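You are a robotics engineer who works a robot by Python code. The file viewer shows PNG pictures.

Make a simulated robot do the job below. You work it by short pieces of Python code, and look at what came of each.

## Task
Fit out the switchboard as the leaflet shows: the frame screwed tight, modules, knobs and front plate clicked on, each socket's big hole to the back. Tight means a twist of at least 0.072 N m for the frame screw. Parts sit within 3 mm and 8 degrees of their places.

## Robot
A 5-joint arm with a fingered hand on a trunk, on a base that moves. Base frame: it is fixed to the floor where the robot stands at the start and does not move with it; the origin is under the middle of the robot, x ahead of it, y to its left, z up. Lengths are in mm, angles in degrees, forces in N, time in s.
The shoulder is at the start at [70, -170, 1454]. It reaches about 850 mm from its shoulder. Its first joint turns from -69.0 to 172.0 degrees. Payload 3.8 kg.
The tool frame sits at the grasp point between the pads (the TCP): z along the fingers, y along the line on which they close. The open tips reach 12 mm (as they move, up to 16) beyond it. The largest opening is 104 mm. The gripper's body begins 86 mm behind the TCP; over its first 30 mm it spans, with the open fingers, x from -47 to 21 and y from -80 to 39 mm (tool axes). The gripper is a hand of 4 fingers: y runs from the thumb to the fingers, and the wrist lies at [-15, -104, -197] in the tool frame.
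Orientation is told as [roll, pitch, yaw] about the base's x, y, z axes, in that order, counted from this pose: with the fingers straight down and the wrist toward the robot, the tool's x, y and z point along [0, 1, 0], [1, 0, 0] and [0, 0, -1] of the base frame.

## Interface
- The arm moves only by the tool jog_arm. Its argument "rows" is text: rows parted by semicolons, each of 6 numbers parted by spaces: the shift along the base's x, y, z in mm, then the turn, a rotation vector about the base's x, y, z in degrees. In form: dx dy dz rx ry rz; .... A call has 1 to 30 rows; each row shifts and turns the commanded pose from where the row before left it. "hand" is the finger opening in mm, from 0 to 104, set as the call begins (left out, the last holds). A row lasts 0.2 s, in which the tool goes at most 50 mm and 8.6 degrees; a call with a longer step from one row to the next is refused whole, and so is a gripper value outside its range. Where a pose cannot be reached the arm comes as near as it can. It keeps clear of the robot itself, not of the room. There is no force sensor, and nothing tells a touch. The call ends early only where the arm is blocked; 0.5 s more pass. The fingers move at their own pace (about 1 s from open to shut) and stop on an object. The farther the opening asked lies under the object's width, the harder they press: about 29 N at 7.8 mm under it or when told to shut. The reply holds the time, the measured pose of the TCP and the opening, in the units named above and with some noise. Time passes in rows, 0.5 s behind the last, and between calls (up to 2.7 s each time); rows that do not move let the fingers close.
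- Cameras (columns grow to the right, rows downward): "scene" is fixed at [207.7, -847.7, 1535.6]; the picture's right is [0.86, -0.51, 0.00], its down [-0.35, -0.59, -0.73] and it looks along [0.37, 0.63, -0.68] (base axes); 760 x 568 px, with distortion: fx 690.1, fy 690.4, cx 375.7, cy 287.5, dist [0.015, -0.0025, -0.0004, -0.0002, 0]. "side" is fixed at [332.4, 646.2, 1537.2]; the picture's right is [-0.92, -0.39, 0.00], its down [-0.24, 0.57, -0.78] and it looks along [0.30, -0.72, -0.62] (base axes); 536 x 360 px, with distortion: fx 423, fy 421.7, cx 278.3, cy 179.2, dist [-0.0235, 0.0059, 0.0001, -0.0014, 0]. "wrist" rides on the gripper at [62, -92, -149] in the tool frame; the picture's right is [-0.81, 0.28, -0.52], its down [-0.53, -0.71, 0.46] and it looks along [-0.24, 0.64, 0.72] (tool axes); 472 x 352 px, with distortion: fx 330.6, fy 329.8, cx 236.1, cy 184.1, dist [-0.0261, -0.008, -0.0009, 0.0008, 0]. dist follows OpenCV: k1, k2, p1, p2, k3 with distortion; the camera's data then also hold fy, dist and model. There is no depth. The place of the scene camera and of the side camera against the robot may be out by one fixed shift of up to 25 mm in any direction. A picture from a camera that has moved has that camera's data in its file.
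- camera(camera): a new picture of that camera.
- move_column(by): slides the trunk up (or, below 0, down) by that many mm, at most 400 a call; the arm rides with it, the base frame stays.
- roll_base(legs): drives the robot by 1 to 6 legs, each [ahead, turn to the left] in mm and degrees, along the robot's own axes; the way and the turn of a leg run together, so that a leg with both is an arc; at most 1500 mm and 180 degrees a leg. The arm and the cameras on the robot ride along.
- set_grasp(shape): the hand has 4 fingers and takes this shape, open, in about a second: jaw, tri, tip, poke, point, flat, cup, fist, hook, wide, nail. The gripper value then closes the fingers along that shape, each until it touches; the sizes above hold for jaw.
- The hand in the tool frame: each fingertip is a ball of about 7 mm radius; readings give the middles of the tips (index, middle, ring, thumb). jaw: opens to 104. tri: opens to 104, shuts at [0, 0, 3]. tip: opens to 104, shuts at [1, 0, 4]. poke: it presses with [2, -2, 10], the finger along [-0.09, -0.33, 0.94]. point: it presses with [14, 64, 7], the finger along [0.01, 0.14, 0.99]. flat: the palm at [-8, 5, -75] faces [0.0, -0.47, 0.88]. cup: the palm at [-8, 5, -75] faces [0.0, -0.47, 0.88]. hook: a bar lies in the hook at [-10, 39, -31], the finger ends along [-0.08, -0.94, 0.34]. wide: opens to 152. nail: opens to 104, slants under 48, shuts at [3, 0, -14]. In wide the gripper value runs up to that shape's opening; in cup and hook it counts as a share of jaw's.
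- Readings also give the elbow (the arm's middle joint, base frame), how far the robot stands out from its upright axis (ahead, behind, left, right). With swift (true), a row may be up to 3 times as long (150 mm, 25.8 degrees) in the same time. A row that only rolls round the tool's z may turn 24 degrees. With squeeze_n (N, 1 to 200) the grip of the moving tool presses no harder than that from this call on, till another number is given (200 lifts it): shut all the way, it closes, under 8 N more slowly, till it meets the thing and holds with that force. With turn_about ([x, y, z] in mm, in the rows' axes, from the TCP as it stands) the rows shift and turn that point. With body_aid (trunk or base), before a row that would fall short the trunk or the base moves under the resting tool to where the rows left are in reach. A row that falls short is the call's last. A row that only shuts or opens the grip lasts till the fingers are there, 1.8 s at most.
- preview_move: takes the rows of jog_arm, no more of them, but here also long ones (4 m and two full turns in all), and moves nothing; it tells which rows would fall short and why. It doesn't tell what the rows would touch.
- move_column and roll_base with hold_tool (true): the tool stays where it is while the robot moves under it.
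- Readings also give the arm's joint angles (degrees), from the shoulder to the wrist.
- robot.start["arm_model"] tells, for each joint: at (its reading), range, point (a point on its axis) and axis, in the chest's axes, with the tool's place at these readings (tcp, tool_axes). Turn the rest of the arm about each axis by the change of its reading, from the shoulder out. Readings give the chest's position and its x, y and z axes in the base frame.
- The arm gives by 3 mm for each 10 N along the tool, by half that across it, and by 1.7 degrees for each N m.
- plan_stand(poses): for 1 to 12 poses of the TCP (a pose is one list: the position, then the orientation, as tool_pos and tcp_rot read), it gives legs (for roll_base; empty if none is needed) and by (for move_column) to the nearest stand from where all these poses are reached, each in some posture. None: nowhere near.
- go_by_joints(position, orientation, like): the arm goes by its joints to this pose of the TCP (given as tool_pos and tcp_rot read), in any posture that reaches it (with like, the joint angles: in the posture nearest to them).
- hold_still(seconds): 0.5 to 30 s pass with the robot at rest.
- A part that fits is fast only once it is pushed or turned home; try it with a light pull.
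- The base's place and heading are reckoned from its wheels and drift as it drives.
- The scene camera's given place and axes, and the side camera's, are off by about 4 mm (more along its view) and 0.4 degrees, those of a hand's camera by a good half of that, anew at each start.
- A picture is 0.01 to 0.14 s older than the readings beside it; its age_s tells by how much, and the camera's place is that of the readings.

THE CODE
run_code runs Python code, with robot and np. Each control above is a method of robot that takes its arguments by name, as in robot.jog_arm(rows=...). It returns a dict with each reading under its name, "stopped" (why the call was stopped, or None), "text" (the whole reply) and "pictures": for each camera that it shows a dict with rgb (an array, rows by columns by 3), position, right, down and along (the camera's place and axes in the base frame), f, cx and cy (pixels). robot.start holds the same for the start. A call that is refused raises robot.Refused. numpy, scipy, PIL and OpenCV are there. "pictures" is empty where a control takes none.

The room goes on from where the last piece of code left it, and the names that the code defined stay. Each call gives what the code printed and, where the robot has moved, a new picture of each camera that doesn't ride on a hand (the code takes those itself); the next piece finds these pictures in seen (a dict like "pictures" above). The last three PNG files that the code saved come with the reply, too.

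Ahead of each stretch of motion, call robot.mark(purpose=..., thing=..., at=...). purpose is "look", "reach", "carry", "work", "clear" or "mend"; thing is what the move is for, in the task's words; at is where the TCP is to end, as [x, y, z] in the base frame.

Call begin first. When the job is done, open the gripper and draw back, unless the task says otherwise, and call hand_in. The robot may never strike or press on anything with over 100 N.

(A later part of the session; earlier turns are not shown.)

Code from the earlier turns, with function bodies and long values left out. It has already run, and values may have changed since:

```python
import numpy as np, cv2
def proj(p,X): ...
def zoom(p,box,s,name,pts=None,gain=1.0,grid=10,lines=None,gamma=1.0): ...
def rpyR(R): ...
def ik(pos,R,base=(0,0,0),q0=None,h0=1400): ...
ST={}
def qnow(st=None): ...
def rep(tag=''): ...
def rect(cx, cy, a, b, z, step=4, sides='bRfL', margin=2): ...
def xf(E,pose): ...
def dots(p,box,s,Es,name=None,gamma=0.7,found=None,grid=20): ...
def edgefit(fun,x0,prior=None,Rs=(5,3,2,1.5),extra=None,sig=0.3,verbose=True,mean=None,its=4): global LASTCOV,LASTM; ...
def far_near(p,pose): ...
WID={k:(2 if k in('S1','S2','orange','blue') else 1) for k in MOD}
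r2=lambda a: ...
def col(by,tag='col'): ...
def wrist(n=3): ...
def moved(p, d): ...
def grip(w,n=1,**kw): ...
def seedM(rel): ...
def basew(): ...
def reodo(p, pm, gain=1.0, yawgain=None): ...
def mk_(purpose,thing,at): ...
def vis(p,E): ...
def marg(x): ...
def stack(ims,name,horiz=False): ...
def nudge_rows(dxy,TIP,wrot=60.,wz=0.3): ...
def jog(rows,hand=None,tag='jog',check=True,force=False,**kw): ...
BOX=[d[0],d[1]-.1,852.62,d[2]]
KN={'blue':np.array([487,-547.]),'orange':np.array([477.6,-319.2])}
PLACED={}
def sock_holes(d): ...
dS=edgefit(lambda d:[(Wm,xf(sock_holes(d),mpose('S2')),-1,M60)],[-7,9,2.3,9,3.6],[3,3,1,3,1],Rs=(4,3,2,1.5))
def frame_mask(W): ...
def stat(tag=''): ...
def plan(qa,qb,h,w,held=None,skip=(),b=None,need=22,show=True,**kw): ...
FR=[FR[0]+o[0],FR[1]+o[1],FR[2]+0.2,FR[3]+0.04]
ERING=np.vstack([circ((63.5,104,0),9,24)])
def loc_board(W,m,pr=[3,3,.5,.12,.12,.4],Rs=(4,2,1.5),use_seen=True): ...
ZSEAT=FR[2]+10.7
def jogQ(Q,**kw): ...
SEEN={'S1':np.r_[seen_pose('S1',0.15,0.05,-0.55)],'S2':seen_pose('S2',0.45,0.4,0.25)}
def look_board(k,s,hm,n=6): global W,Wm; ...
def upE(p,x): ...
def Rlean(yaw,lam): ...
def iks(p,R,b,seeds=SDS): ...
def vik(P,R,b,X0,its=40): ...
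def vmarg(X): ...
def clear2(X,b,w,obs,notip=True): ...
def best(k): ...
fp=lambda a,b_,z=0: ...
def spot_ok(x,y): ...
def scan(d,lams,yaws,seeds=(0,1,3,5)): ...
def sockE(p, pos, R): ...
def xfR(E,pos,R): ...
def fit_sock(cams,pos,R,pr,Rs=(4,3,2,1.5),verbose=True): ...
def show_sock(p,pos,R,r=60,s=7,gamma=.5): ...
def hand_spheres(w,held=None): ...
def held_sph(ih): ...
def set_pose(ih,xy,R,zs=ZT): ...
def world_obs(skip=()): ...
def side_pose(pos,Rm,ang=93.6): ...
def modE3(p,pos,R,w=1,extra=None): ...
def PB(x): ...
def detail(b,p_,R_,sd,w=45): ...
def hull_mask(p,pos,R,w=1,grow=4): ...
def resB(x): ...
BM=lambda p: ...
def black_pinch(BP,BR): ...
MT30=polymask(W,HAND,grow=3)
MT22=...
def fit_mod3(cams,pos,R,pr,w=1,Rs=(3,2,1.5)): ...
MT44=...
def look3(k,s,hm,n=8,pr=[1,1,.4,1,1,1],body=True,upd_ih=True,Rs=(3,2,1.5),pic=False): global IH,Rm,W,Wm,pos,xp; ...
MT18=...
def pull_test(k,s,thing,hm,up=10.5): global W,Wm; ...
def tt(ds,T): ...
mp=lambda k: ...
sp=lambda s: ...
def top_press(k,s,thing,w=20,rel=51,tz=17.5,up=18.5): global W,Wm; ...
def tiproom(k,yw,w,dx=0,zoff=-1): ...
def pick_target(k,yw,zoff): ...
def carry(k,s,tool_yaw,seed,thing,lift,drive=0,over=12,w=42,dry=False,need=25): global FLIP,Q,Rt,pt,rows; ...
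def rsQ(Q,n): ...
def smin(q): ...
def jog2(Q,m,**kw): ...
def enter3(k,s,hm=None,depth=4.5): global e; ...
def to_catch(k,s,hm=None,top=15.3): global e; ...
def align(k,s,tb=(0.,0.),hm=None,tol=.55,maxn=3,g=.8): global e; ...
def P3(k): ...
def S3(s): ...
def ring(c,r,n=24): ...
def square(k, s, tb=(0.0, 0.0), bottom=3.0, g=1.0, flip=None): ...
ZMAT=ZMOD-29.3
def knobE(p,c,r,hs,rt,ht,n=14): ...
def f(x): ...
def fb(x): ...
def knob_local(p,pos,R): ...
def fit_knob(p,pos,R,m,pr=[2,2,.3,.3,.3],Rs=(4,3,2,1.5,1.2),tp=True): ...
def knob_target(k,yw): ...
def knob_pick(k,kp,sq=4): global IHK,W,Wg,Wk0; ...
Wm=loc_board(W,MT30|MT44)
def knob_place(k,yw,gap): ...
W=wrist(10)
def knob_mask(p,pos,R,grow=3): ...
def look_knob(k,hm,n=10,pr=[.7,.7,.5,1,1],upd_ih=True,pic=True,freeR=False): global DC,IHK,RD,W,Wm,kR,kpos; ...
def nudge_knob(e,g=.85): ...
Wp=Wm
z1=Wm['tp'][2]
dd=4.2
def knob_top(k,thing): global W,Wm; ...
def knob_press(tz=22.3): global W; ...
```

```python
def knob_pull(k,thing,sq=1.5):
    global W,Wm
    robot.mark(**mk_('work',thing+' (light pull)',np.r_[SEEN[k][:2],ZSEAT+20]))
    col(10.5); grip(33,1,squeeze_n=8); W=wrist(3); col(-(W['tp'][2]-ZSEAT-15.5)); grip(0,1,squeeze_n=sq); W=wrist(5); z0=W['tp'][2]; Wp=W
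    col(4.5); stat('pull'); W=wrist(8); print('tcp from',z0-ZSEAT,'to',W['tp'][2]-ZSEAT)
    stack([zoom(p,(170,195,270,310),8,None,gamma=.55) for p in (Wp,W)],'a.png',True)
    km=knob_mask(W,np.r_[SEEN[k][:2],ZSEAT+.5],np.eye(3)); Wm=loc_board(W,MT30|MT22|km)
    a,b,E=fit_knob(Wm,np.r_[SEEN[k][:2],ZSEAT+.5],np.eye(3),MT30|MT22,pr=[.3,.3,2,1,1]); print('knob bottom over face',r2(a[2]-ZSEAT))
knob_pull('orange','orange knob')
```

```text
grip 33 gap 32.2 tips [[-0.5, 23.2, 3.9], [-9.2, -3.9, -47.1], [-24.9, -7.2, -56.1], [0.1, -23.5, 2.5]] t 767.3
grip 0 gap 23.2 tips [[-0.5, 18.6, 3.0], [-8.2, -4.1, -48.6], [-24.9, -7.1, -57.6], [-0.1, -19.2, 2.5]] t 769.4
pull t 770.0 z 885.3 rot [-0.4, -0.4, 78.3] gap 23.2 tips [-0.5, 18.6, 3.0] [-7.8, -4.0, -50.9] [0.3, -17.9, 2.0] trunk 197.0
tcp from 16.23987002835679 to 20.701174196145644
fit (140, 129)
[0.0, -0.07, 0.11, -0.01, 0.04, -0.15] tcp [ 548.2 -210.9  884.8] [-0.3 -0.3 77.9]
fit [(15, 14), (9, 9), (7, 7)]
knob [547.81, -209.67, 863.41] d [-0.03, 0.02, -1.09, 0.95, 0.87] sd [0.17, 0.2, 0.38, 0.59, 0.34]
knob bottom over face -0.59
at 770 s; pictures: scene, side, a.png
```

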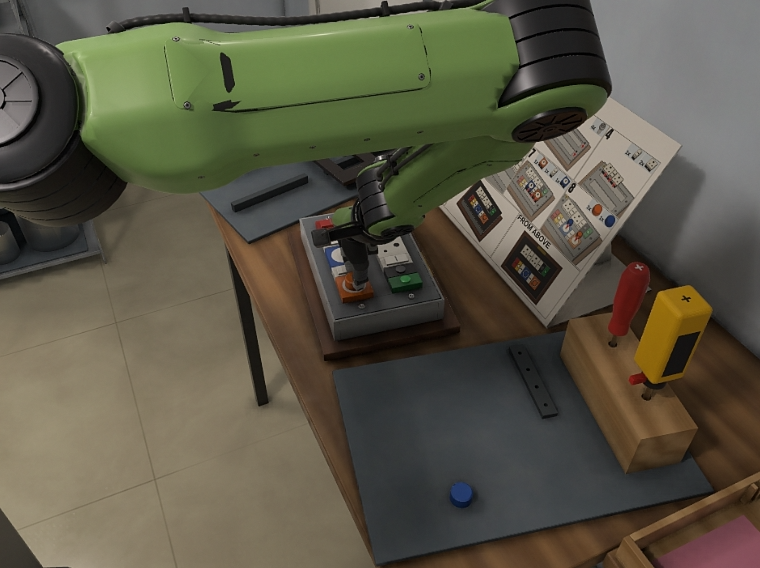

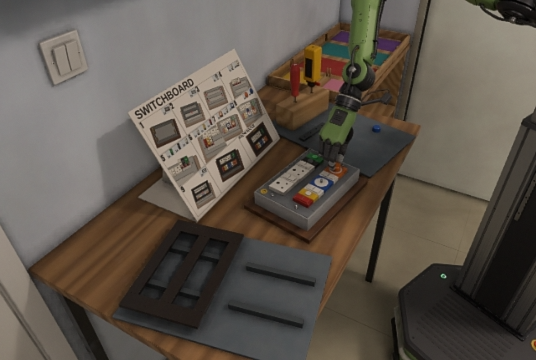

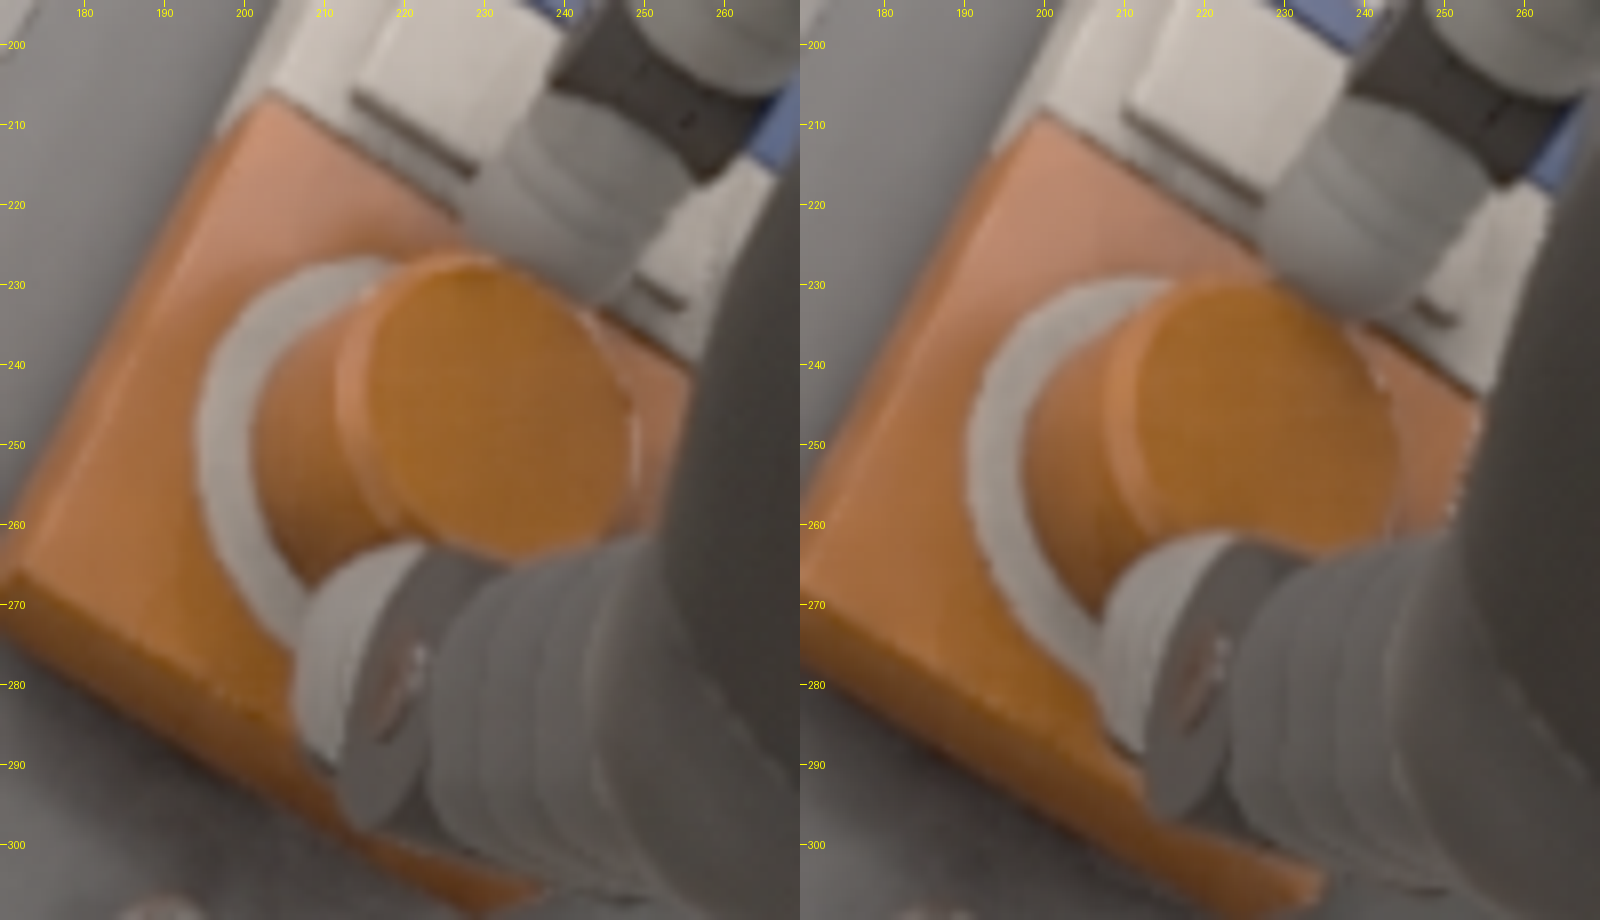

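```python
KN['orange']=SEEN['orange'][:2].copy(); reodo(W,Wm,.6,.2)
pg,Rg=knob_target('blue',68); xq,e_=ik(pg,Rg,basew(),seedM(7),1400); print(xq,e_,marg(xq)); assert e_<.3
obs=world_obs(('knobblue',)); detail(basew(),pg,Rg,xq[:5],34)
hh=xq[5]+28
Q,rows,viol=plan(qnow(),xq[:5],hh,34,need=22,show=3)
assert viol<4
robot.mark(**mk_('clear','orange knob',np.r_[SEEN['orange'][:2],ZSEAT+50]))
grip(35,1,squeeze_n=8)
col(hh-ST['chest position'][2])
robot.mark(**mk_('reach','blue knob',pg))
Qa=Q.copy(); Qa+=(qnow()-Qa[0])*np.linspace(1,0,len(Qa))[:,None]
jogQ(Qa); rep()
W=wrist(8); zoom(W,(0,0,472,352),2,'b.png',gamma=.6)
kp,kR,E=fit_knob(W,np.r_[KN['blue'],ZMAT],np.eye(3),MT30|MT44,pr=[2,2,.5,.1,.1]); print('off',r2(W['tR'].T@(kp-W['tp'])))
zoom(W,(160,190,260,300),8,'a.png',gamma=.6,pts=proj(W,E[:,:3]))
```

```text
[ -56.7   49.2   72.5   22.8   43.7 1423. ] 0.0002853979521525091 9.325552685213303
[  41. -372.   61.] [ -57.   49.   72.   23.   44. 1423.] 0.0 m9 ['upper 371 driver', 'fore 156 table', 'wrist 97 table', 'cam 140 table'] [[0.02, 0.12, -0.07, 0.06, 0.12, -0.39], [0.0, 0.03, 0.19, -0.19, 0.03, -0.1]]
plan cost 7.2 viol 0.0 rows 13 maxstep 36 mm 1.6 deg 4.9 joint
   0 [ 548. -211. 1045.] tilt 1 [-52. 100. 115. -15.  86.] 154 tip orange-shaft
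   1 [ 547. -225. 1033.] tilt 0 [-53.  97. 114. -13.  84.] 141 tip orange-shaft
   2 [ 546. -244. 1017.] tilt 1 [-54.  94. 112. -11.  81.] 126 tip orange-shaft
   3 [ 544. -266. 1000.] tilt 2 [-55.  90. 109.  -8.  77.] 111 tip orange-shaft
   6 [ 536. -350.  945.] tilt 4 [-59.  76. 100.   3.  65.] 98 tip box
   9 [ 524. -441.  895.] tilt 3 [-59.  62.  88.  13.  54.] 79 tip table
   12 [ 510. -514.  857.] tilt 1 [-57.  51.  76.  21.  46.] 25 tip knobblue
   13 [ 507. -530.  848.] tilt 0 [-57.  49.  72.  23.  44.] 18 tip knobblue
grip 35 gap 36.5 tips [[0.0, 24.8, 4.5], [-8.3, -3.7, -46.9], [-25.1, -7.2, -56.0], [-0.4, -24.9, 1.5]] t 770.8
 t 776.1 tcp [509.1, -528.0, 846.4] [0.1, -0.2, 68.3] gap 36.8 q [-56.5  49.1  72.2  23.3  43.8] h 1449.9 base [  41.7 -373.2   61.6] model err [ 0.2  0.6 -0.6] [-0.15, -0.03, 0.07] 
fit [(21, 17), (11, 11), (8, 8)]
knob [505.92, -533.41, 806.65] d [-0.48, -2.71, 0.1, 0.01, -0.0] sd [0.19, 0.16, 0.42, 0.1, 0.1]
off [0.82, -3.69, 39.61]
at 776 s; pictures: scene, side, b.png, a.png
```

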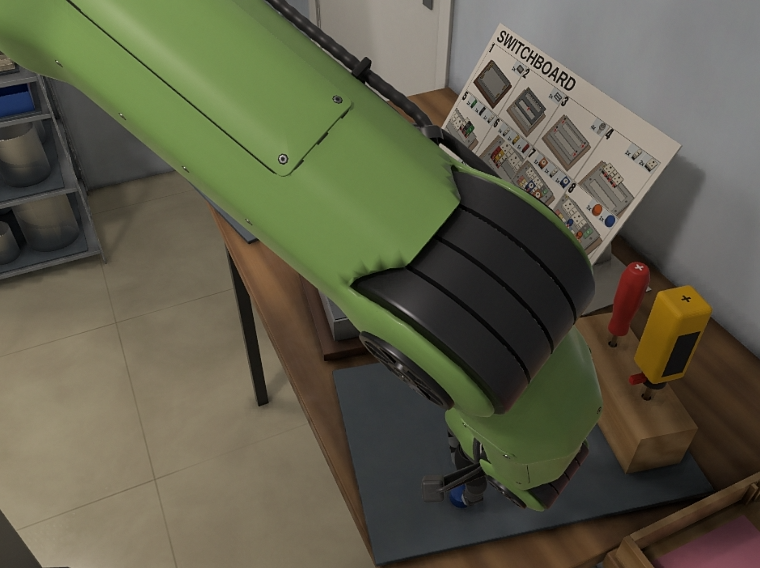

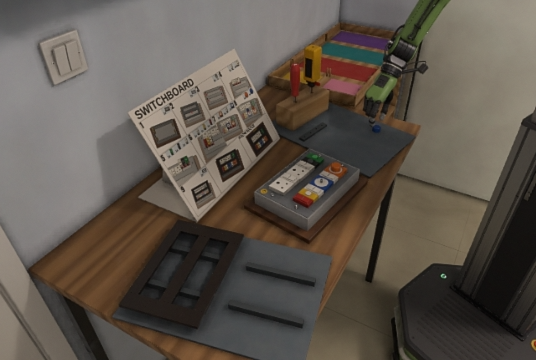

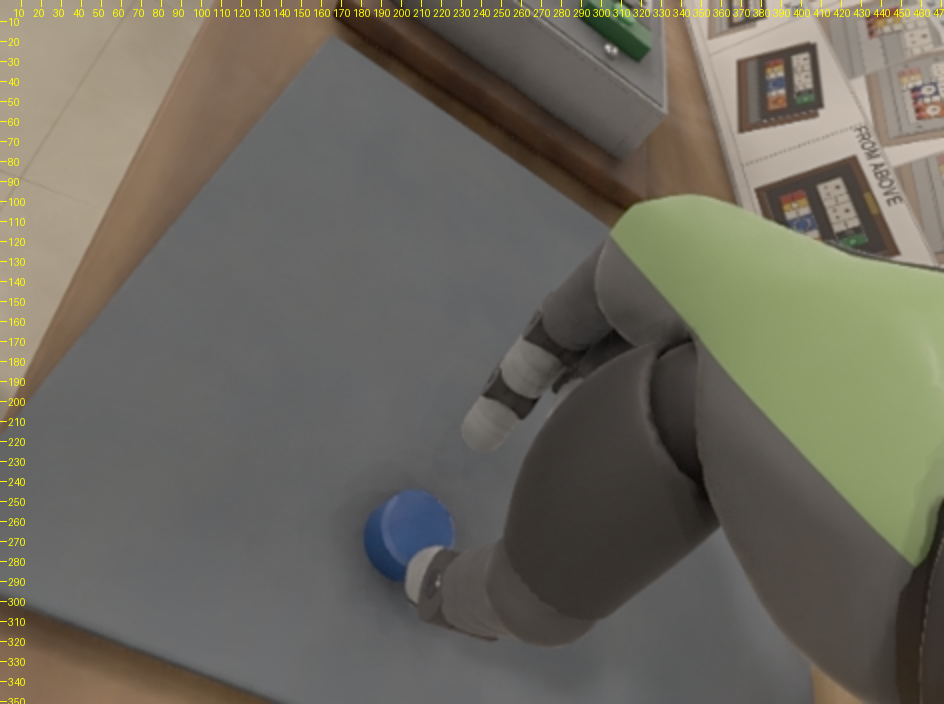

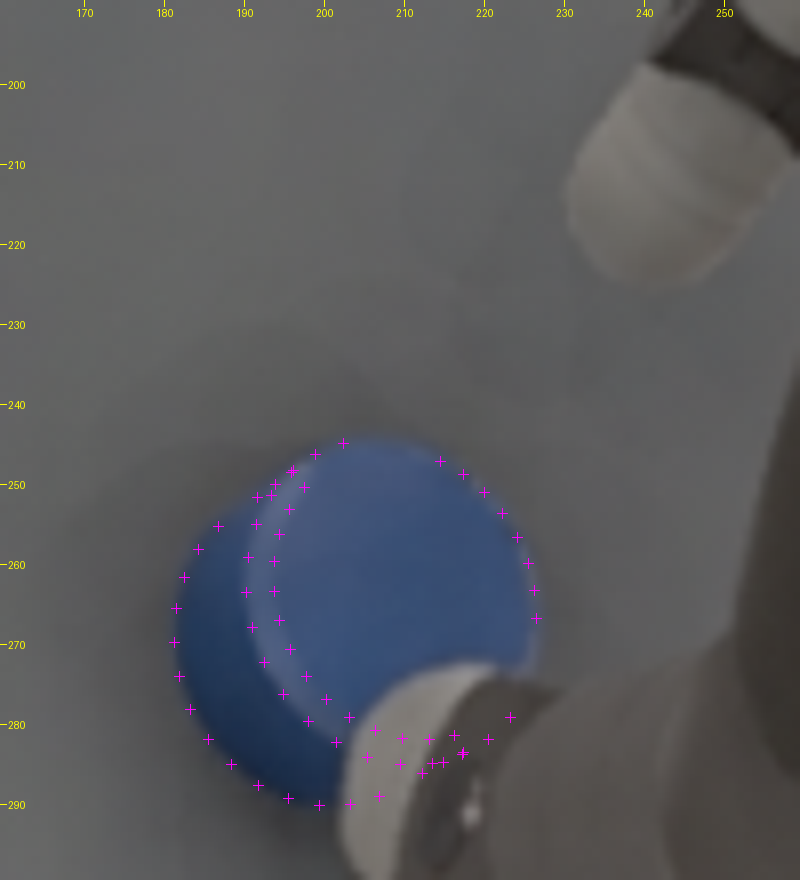

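```python
d=(kp-W['tp'])[:2]-(W['tR']@[0.2,-0.6,0])[:2]; rows,dq,dt=nudge_rows(d*.9,[0,0,3]); jog(rows)
W=wrist(8); Wm=W; kp,kR,E=fit_knob(W,np.r_[kp[:2],ZMAT],np.eye(3),MT30|MT44,pr=[2,2,.5,.1,.1]); print('off',r2(W['tR'].T@(kp-W['tp'])))
knob_pick('blue',kp,sq=3.5)
```

```text
fit [(20, 14), (11, 11), (7, 7)]
knob [506.24, -532.86, 806.69] d [0.33, 0.55, 0.15, 0.0, 0.0] sd [0.19, 0.17, 0.42, 0.1, 0.1]
off [0.43, -1.28, 40.18]
 t 777.6 z 820.3 rot [0.1, 0.2, 68.3] gap 37.3 tips [0.0, 24.8, 4.5] [-8.3, -3.7, -46.9] [-0.4, -24.9, 1.5] trunk 64.0
fit [(14, 11), (10, 10), (9, 9)]
knob [506.04, -532.4, 806.68] d [-0.2, 0.46, 0.14, 0.01, 0.0] sd [0.27, 0.24, 0.51, 0.1, 0.1]
off [0.02, -1.75, 13.26]
grip 0 gap 19.8 tips [[0.2, 19.5, 5.7], [-8.0, -3.5, -51.5], [-25.0, -5.7, -60.6], [0.3, -17.0, 3.3]] t 779.3
fit [(5, 1), (4, 2), (5, 2)]
knob [506.89, -529.68, 806.9] d [0.85, 2.72, 0.22, 0.02, -0.01] sd [0.38, 0.36, 0.68, 0.3, 0.29]
in hand [-0.5, -0.53, 13.76]
at 779 s; pictures: scene, side, a.png
```

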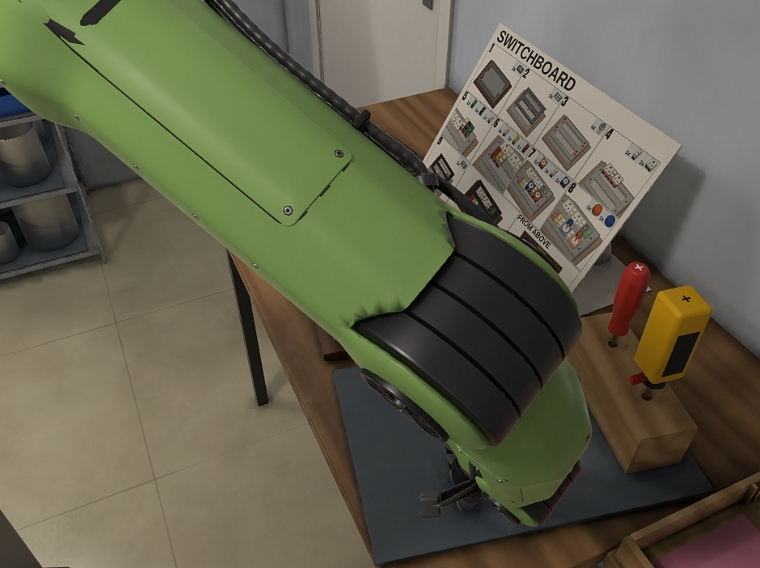

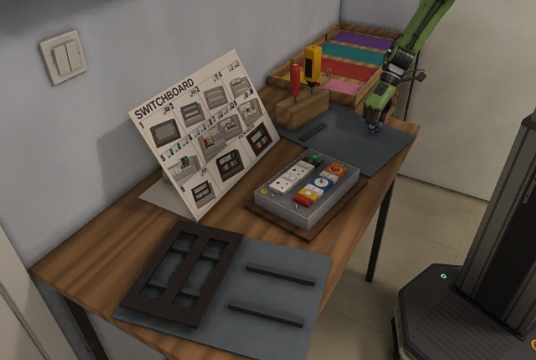

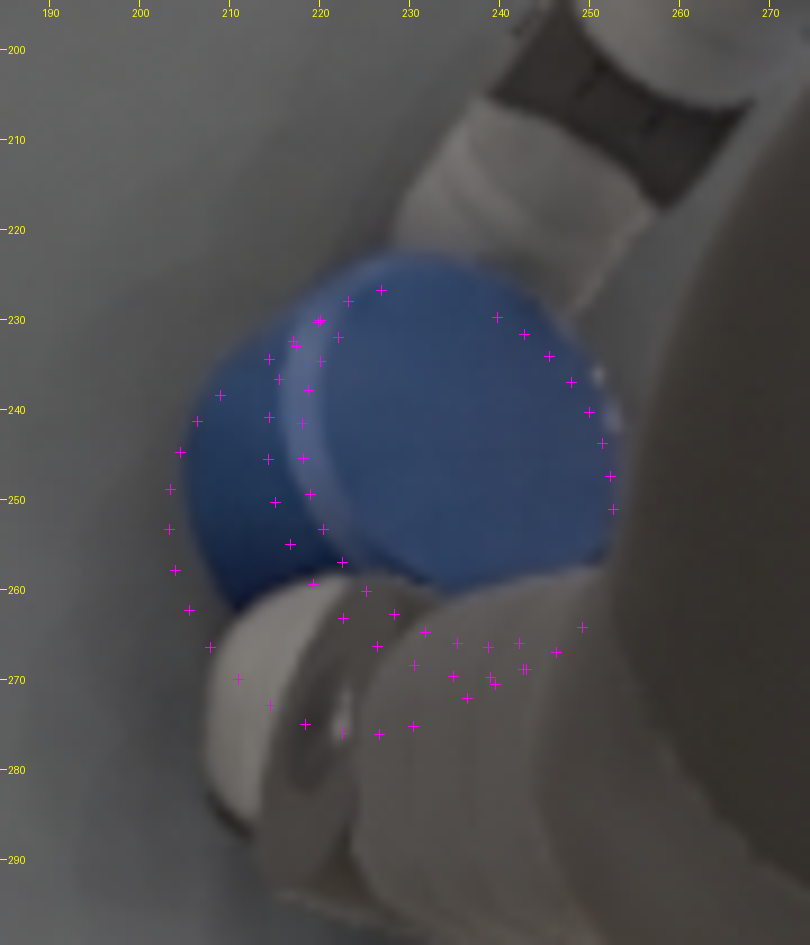

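```python
W=wrist(10); a,b,E=fit_knob(W,W['tp']+W['tR']@[-.3,3,13.5],np.eye(3),MT22,pr=[2,2,.5,.3,.3]); IHK=(W['tR'].T@(a-W['tp']),W['tR'].T@b); print('in hand',r2(IHK[0]))
zoom(W,(185,195,275,300),9,'c.png',gamma=.6,pts=proj(W,E[:,:3]))
KN['blue']=SEEN['blue'][:2].copy()
pt,Rt=knob_place('blue',80,14); xq,e_=ik(pt,Rt,basew(),[-49,110,116,-10,90],1250); print(xq,e_,marg(xq))
h=ST['chest position'][2]
Q,rows,viol=plan(qnow(),xq[:5],h+15,26,held=(28,34,14),need=25,show=2)
assert viol<4 and xq[5]<h and e_<.3
robot.mark(**mk_('carry','blue knob',S3('blue')+[0,0,18]))
col(15)
Qa=Q.copy(); Qa+=(qnow()-Qa[0])*np.linspace(1,0,len(Qa))[:,None]
jogQ(Qa); W=wrist(2); d=pt[2]-W['tp'][2]; print(W['tp'],pt,d); assert np.linalg.norm((W['tp']-pt)[:2])<8
col(d)
e=look_knob('blue',MT22,pr=[1,1,.5,1,1]); print(ST['fingertips'])
```

```text
fit [(11, 10), (8, 8), (7, 7)]
knob [507.76, -526.83, 807.19] d [-0.25, -0.51, 0.02, 0.06, 0.13] sd [0.25, 0.23, 0.48, 0.28, 0.25]
in hand [-0.24, 2.44, 13.48]
[ -48.9  116.3  112.5  -10.   101.8 1250.6] 0.017058582394256283 17.105341445035542
plan cost 10.6 viol 0.0 rows 15 maxstep 38 mm 2.0 deg 5.7 joint
   0 [ 505. -529.  836.] tilt 0 [-57.  49.  72.  23.  44.] 18 held table
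   1 [ 509. -513.  845.] tilt 1 [-57.  52.  75.  22.  46.] 27 held table
   2 [ 514. -492.  857.] tilt 3 [-58.  54.  79.  21.  49.] 38 held table
   4 [ 526. -440.  886.] tilt 5 [-59.  62.  86.  17.  55.] 67 held table
   6 [ 538. -379.  920.] tilt 6 [-59.  72.  93.  12.  63.] 101 held table
   8 [ 547. -315.  959.] tilt 7 [-58.  84. 100.   6.  72.] 97 held box
   10 [ 555. -254. 1000.] tilt 6 [-55.  95. 105.   1.  82.] 107 held orange-shaft
   12 [ 560. -201. 1040.] tilt 4 [-52. 105. 109.  -4.  91.] 146 held orange-shaft
   14 [ 563. -161. 1075.] tilt 1 [-50. 113. 112.  -8.  99.] 181 held blue-shaft
   15 [ 565. -147. 1088.] tilt 0 [-49. 116. 112. -10. 102.] 194 held blue-shaft
[ 567.7 -146.9 1088.2] [ 564.5 -146.8  900.7] -187.5428765080719
fit (137, 122)
[1.8, 0.63, -0.6, 0.36, 0.24, -0.04] tcp [ 569.8 -146.2  901. ] [ 0.  -0.4 79.7]
fit [(24, 24)]
disc [566.24, -144.94, 16.94] off model [1.05, -0.47]
fit [(11, 9), (7, 7), (8, 8)]
knob [570.51, -144.67, 887.43] d [0.17, -0.81, -0.07, -0.7, 0.6] sd [0.2, 0.27, 0.47, 0.62, 0.41]
knob bottom vs shaft top [4.07, 1.35, 14.23] lean [0.32, 0.57] in hand [-0.47, 1.53, 13.55] tcp over face 36.97
[[-0.3, 17.5, 4.2], [-7.6, -3.3, -54.3], [-25.1, -5.6, -62.5], [-0.3, -17.7, 3.2]]
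at 786 s; pictures: scene, side, c.png, a.png
```

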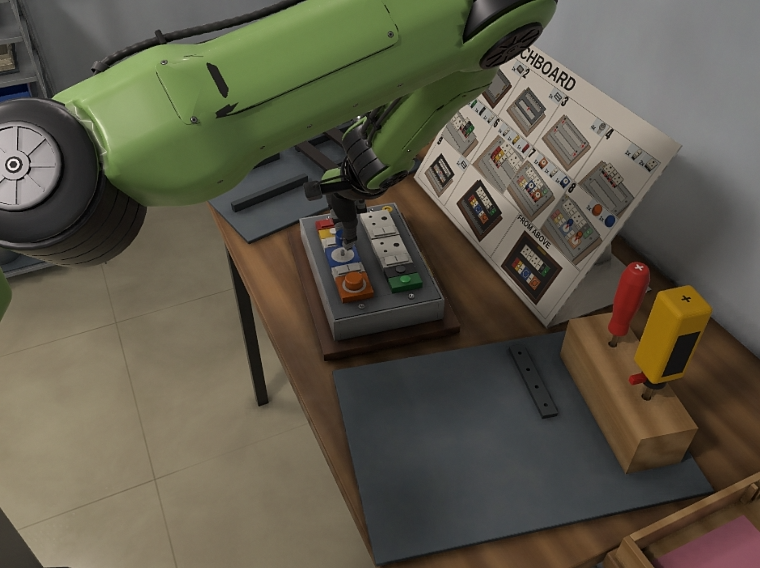

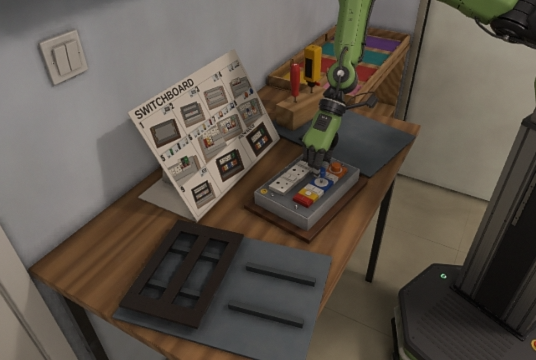

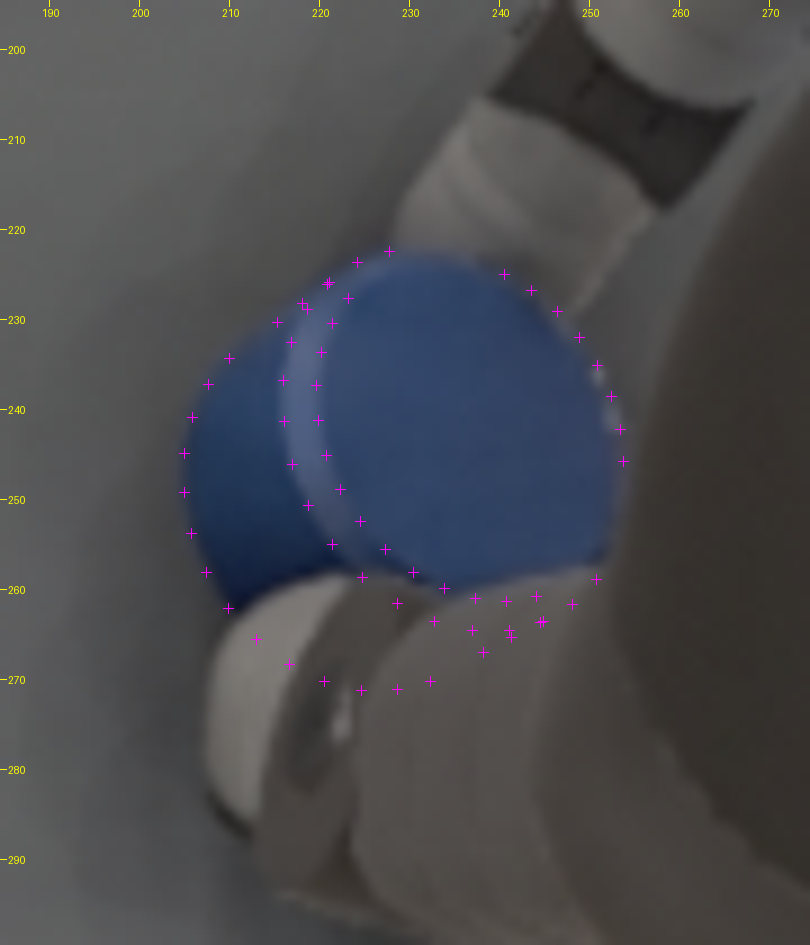

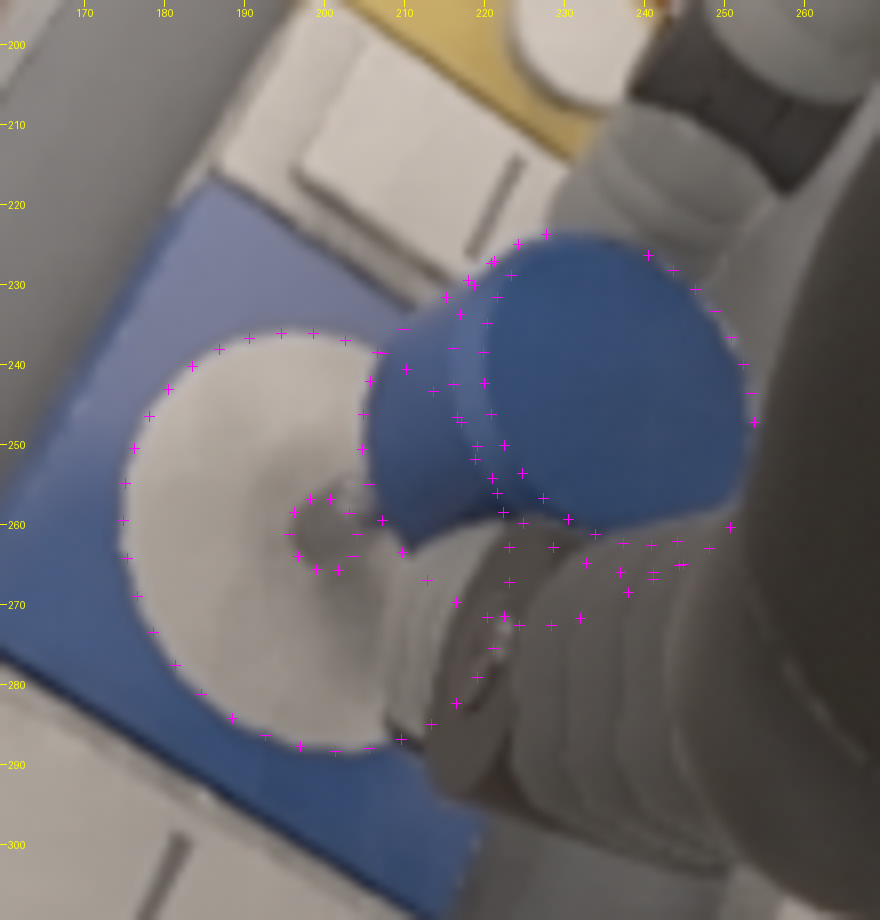

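```python
W=wrist(10); km=knob_mask(W,W['tp']+W['tR']@IHK[0],W['tR']@IHK[1])|knob_mask(W,np.r_[SEEN['orange'][:2],ZSEAT],np.eye(3))
Wm=loc_board(W,MT22|km,Rs=(5,4,2,1.5))
dots(Wm,(60,60,400,352),3,Wm['E'],'a.png',gamma=.6)
```

```text
fit (137, 123)
[1.79, 0.62, -0.59, 0.36, 0.24, -0.04] tcp [ 569.8 -146.2  901. ] [-0.  -0.4 79.7]
at 786 s; pictures: a.png
```

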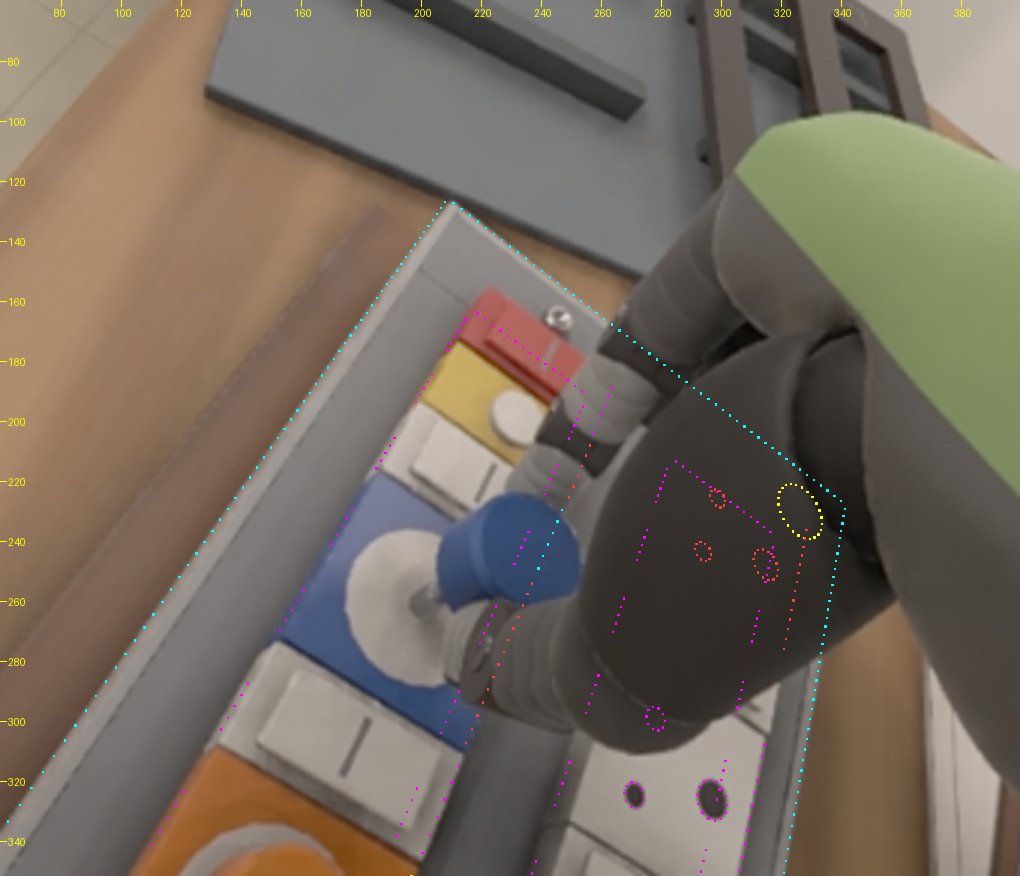

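```python
def loc_board(W,m,pr=[3,3,.5,.12,.12,.4],Rs=(4,2,1.5),use_seen=True):
    Eb=vis(W,xf(rect(0,0,160,240,0,3),BOX)); Er=vis(W,xf(ERING,FR)); fm=m|frame_mask(W)
    for k_ in KON: m=m|knob_mask(W,np.r_[SEEN[k_][:2],ZSEAT],np.eye(3))
    L=[(Eb,1,fm),(Er,1,fm)]
    for s2,x2 in SEEN.items():
        k2=PLACED[s2]; far,near=far_near(W,x2); e=rect(0,0,45,22.5*WID[k2]-.64,0,3,''.join(c for c in far if c in 'bf'))
        if k2[0]=='S': e=np.vstack([e,sock_holes(dS)])
        if k2!='black': L.append((vis(W,xf(e,x2)),0,m))
    L=[l for l in L if len(l[0])]
    d=edgefit(lambda d:[(moved(W,d),e,q,mm) for e,q,mm in L],np.zeros(6),pr,Rs=Rs); Wm=moved(W,d); Wm['E']=[l[0] for l in L]; print(r2(d),'tcp',Wm['tp'],rpyR(Wm['tR'])); return Wm
KON=['orange']
e=look_knob('blue',MT22,pr=[1,1,.5,1,1],pic=False)
dots(Wm,(60,60,400,352),3,Wm['E'],'a.png',gamma=.6)
```

```text
fit (137, 123)
[1.8, 0.63, -0.6, 0.36, 0.24, -0.04] tcp [ 569.8 -146.2  901. ] [ 0.  -0.4 79.7]
fit [(24, 24)]
disc [566.23, -144.94, 16.94] off model [1.05, -0.47]
fit [(11, 10), (7, 7), (8, 8)]
knob [570.47, -144.79, 887.4] d [-0.03, -0.05, -0.03, -0.33, 0.11] sd [0.2, 0.27, 0.47, 0.61, 0.41]
knob bottom vs shaft top [4.05, 1.23, 14.2] lean [0.34, 0.92] in hand [-0.44, 1.41, 13.57] tcp over face 36.96
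at 786 s; pictures: a.png
```

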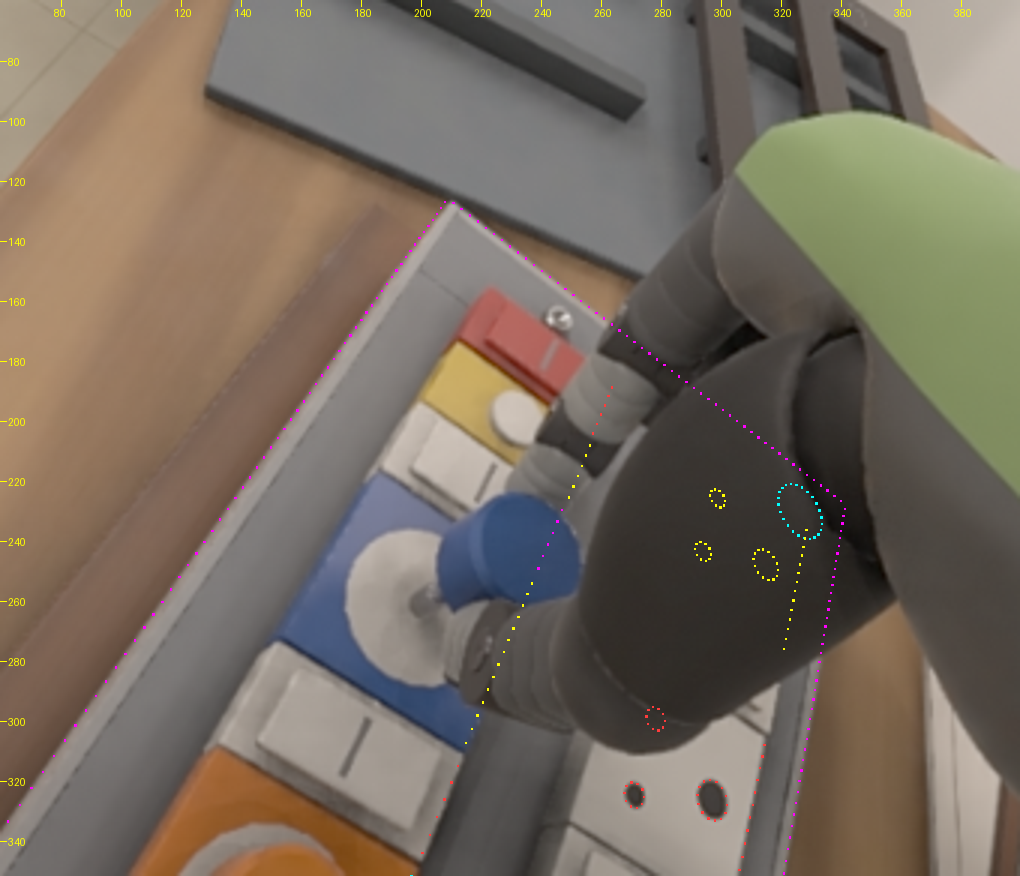

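```python
SEEN['blue'][:2]=SEEN['blue'][:2]+.7*(DC-SEEN['blue'][:2]); reodo(W,Wm,.6,.2)
dz=nudge_knob(e,g=.92); col(-(e[2]+dz-2.5))
e=look_knob('blue',MT22,pr=[.5,.5,.3,.7,.7],upd_ih=False); print(ST['fingertips'])
```

```text
nudge [-3.89, -0.14, 0.0] [[-3.81, -0.17, -0.22, -0.03, 0.34, 0.22]]
fit (136, 125)
[0.22, -1.71, 0.87, 0.0, 0.2, 0.0] tcp [ 564.3 -147.1  890.6] [ 0.4 -0.1 79.7]
fit [(17, 17)]
disc [565.2, -144.73, 16.95] off model [-0.72, 0.07]
fit [(11, 10), (8, 4), (7, 3)]
knob [564.9, -145.88, 876.94] d [-0.14, -0.16, -0.08, 0.18, -0.61] sd [0.12, 0.18, 0.28, 0.62, 0.38]
knob bottom vs shaft top [-0.0, -1.19, 3.74] lean [0.2, 0.88] in hand [-0.43, 1.28, 13.65] tcp over face 26.6
[[-0.3, 17.5, 4.2], [-7.6, -3.3, -54.3], [-25.1, -5.6, -62.5], [0.0, -17.9, 4.2]]
at 788 s; pictures: scene, side, a.png
```

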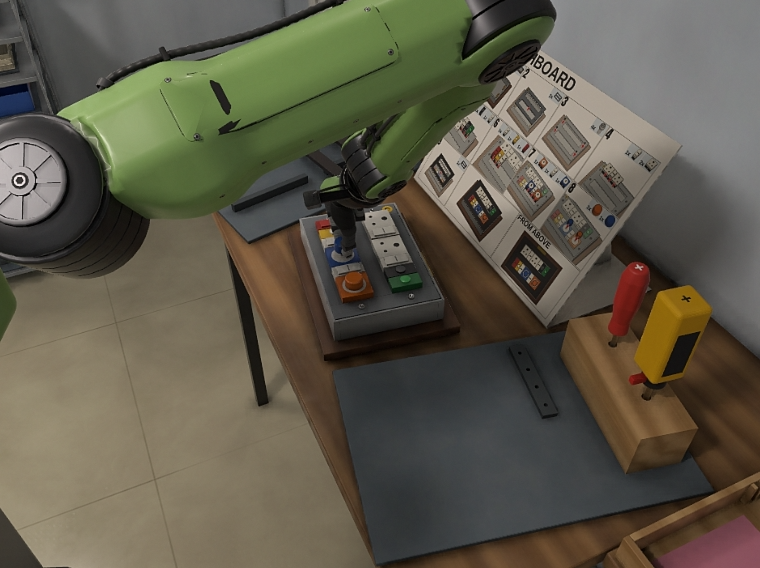

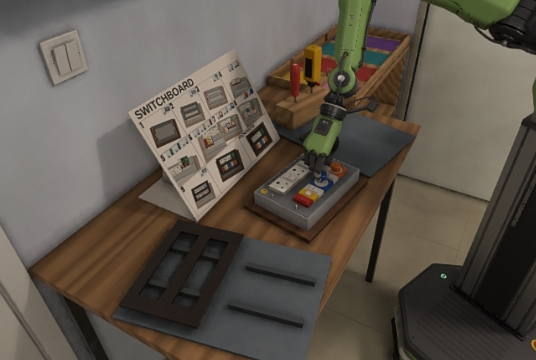

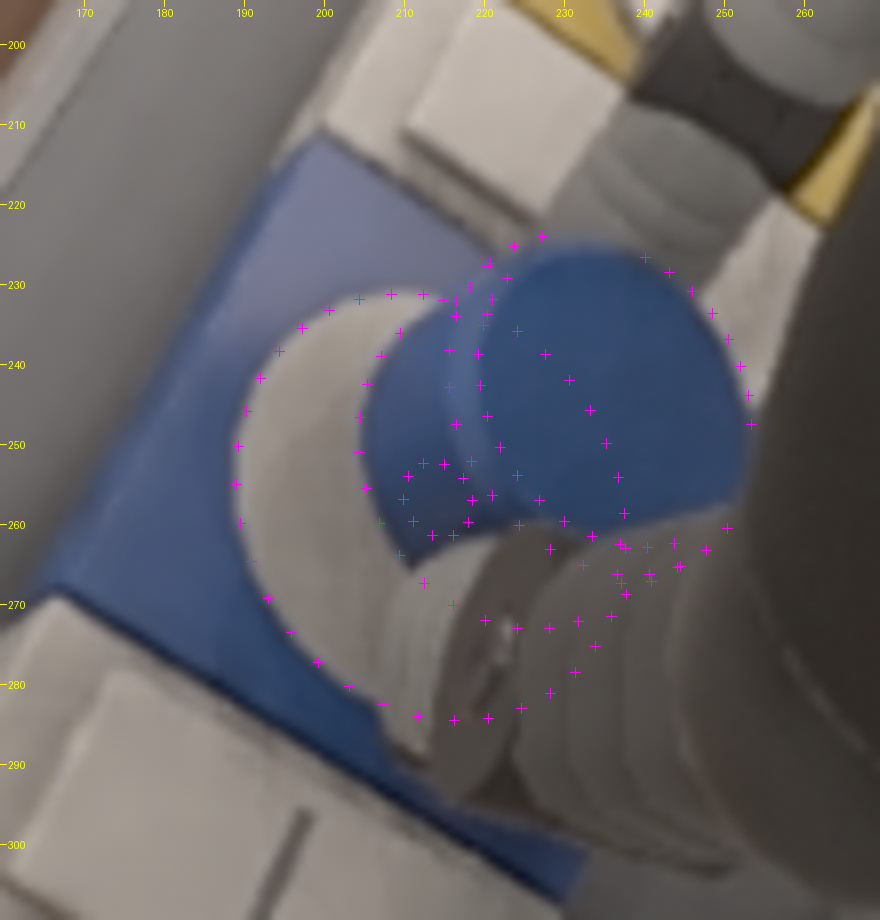

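```python
SEEN['blue'][:2]=[565.2,-144.6]; reodo(W,Wm,.6,.2)
dz=nudge_knob(e,g=.85)
e=look_knob('blue',MT22,pr=[.5,.5,.3,.7,.7],upd_ih=False); print(ST['fingertips'])
if np.abs(e[:2]).max()<.6:
    Wp=Wm; z1=Wm['tp'][2]; dd=e[2]+3.2; col(-dd); stat()
    e=look_knob('blue',MT22,pr=[1,1,1.,2,2],upd_ih=False,pic=False); print('compression',dd-(z1-Wm['tp'][2]))
    stack([zoom(p,(170,195,270,310),8,None,gamma=.55) for p in (Wp,Wm)],'a.png',True)
```

```text
nudge [0.26, 0.98, 0.0] [[0.24, 0.96, 1.04, 0.07, -0.06, 0.03]]
fit (140, 124)
[0.86, 0.69, -1.16, 0.27, 0.3, 0.02] tcp [ 566.6 -145.5  889.8] [ 0.6 -0.4 79.7]
fit [(17, 17)]
disc [566.76, -144.87, 16.95] off model [1.56, -0.27]
fit [(11, 5), (8, 8), (8, 8)]
knob [566.85, -145.21, 875.99] d [-0.34, -1.2, -0.29, 0.55, -0.44] sd [0.13, 0.2, 0.28, 0.62, 0.45]
knob bottom vs shaft top [0.18, -0.31, 2.79] lean [0.67, 0.26] in hand [-0.38, 0.27, 13.85] tcp over face 25.84
[[-0.3, 17.5, 4.2], [-7.6, -3.3, -54.3], [-25.1, -5.6, -62.5], [0.0, -17.9, 4.2]]
 t 788.7 z 885.2 rot [0.3, -0.3, 80.0] gap 17.7 tips [-0.3, 17.5, 4.2] [-7.6, -3.3, -54.3] [0.0, -17.9, 4.2] trunk 254.0
fit (140, 124)
[1.09, 0.84, -1.03, 0.34, 0.31, 0.0] tcp [ 566.6 -145.5  883.6] [ 0.6 -0.5 79.7]
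fit [(16, 16)]
disc [566.71, -144.92, 16.95] off model [1.51, -0.32]
fit [(11, 10), (7, 6), (8, 8)]
knob [567.14, -143.82, 869.24] d [-0.12, -0.38, -0.76, 3.47, -0.53] sd [0.31, 0.42, 0.74, 0.75, 0.41]
knob bottom vs shaft top [0.13, 1.17, -3.96] lean [1.32, -2.68] in hand [-0.38, 1.62, 14.33] tcp over face 19.56
compression -0.2994079496502762
at 789 s; pictures: scene, side, a.png
```

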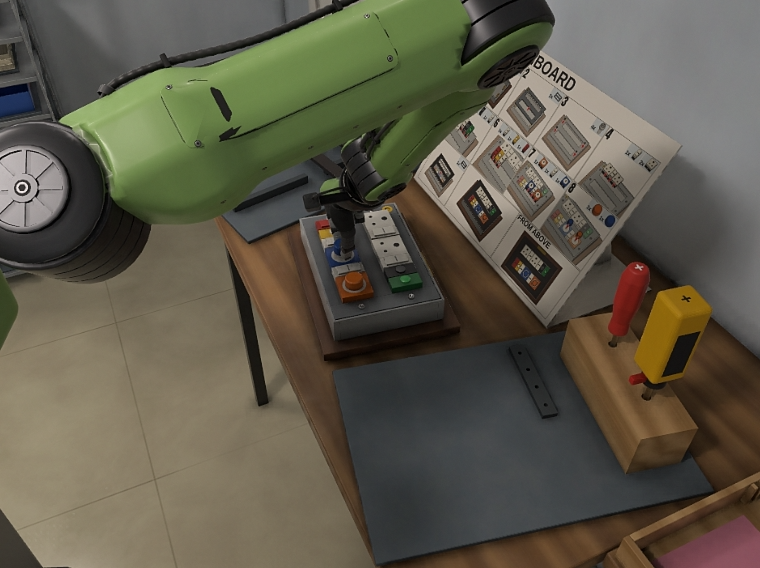

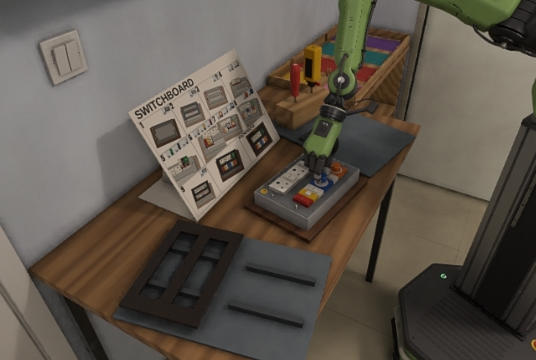

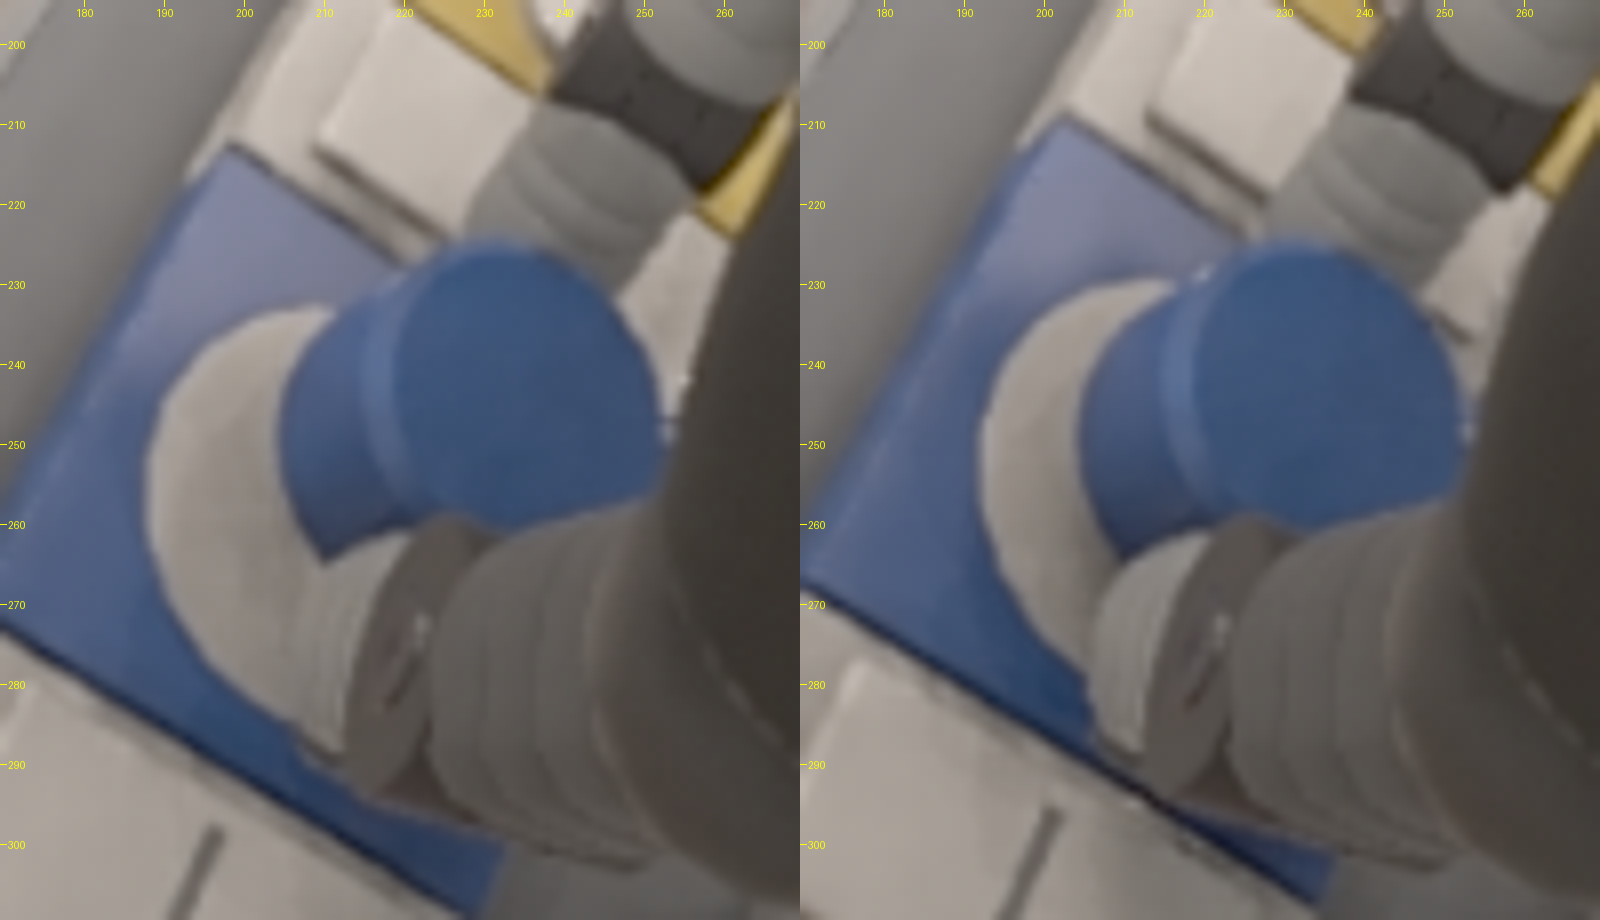

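```python
Wp=W; z1=W['tp'][2]; print(z1-ZSEAT); dd=5.6; col(-dd); stat()
W=wrist(8); print('tcp over face',W['tp'][2]-ZSEAT,'compression',dd-(z1-W['tp'][2]))
stack([zoom(p,(170,195,270,310),8,None,gamma=.55) for p in (Wp,W)],'a.png',True)
```

```text
20.581380186805745
 t 789.5 z 878.5 rot [0.2, -0.3, 80.0] gap 17.4 tips [-0.3, 17.5, 4.2] [-7.6, -3.3, -54.3] [0.0, -17.9, 4.2] trunk 260.0
tcp over face 14.466985865468132 compression -0.5143943213376136
at 790 s; pictures: scene, side, a.png
```

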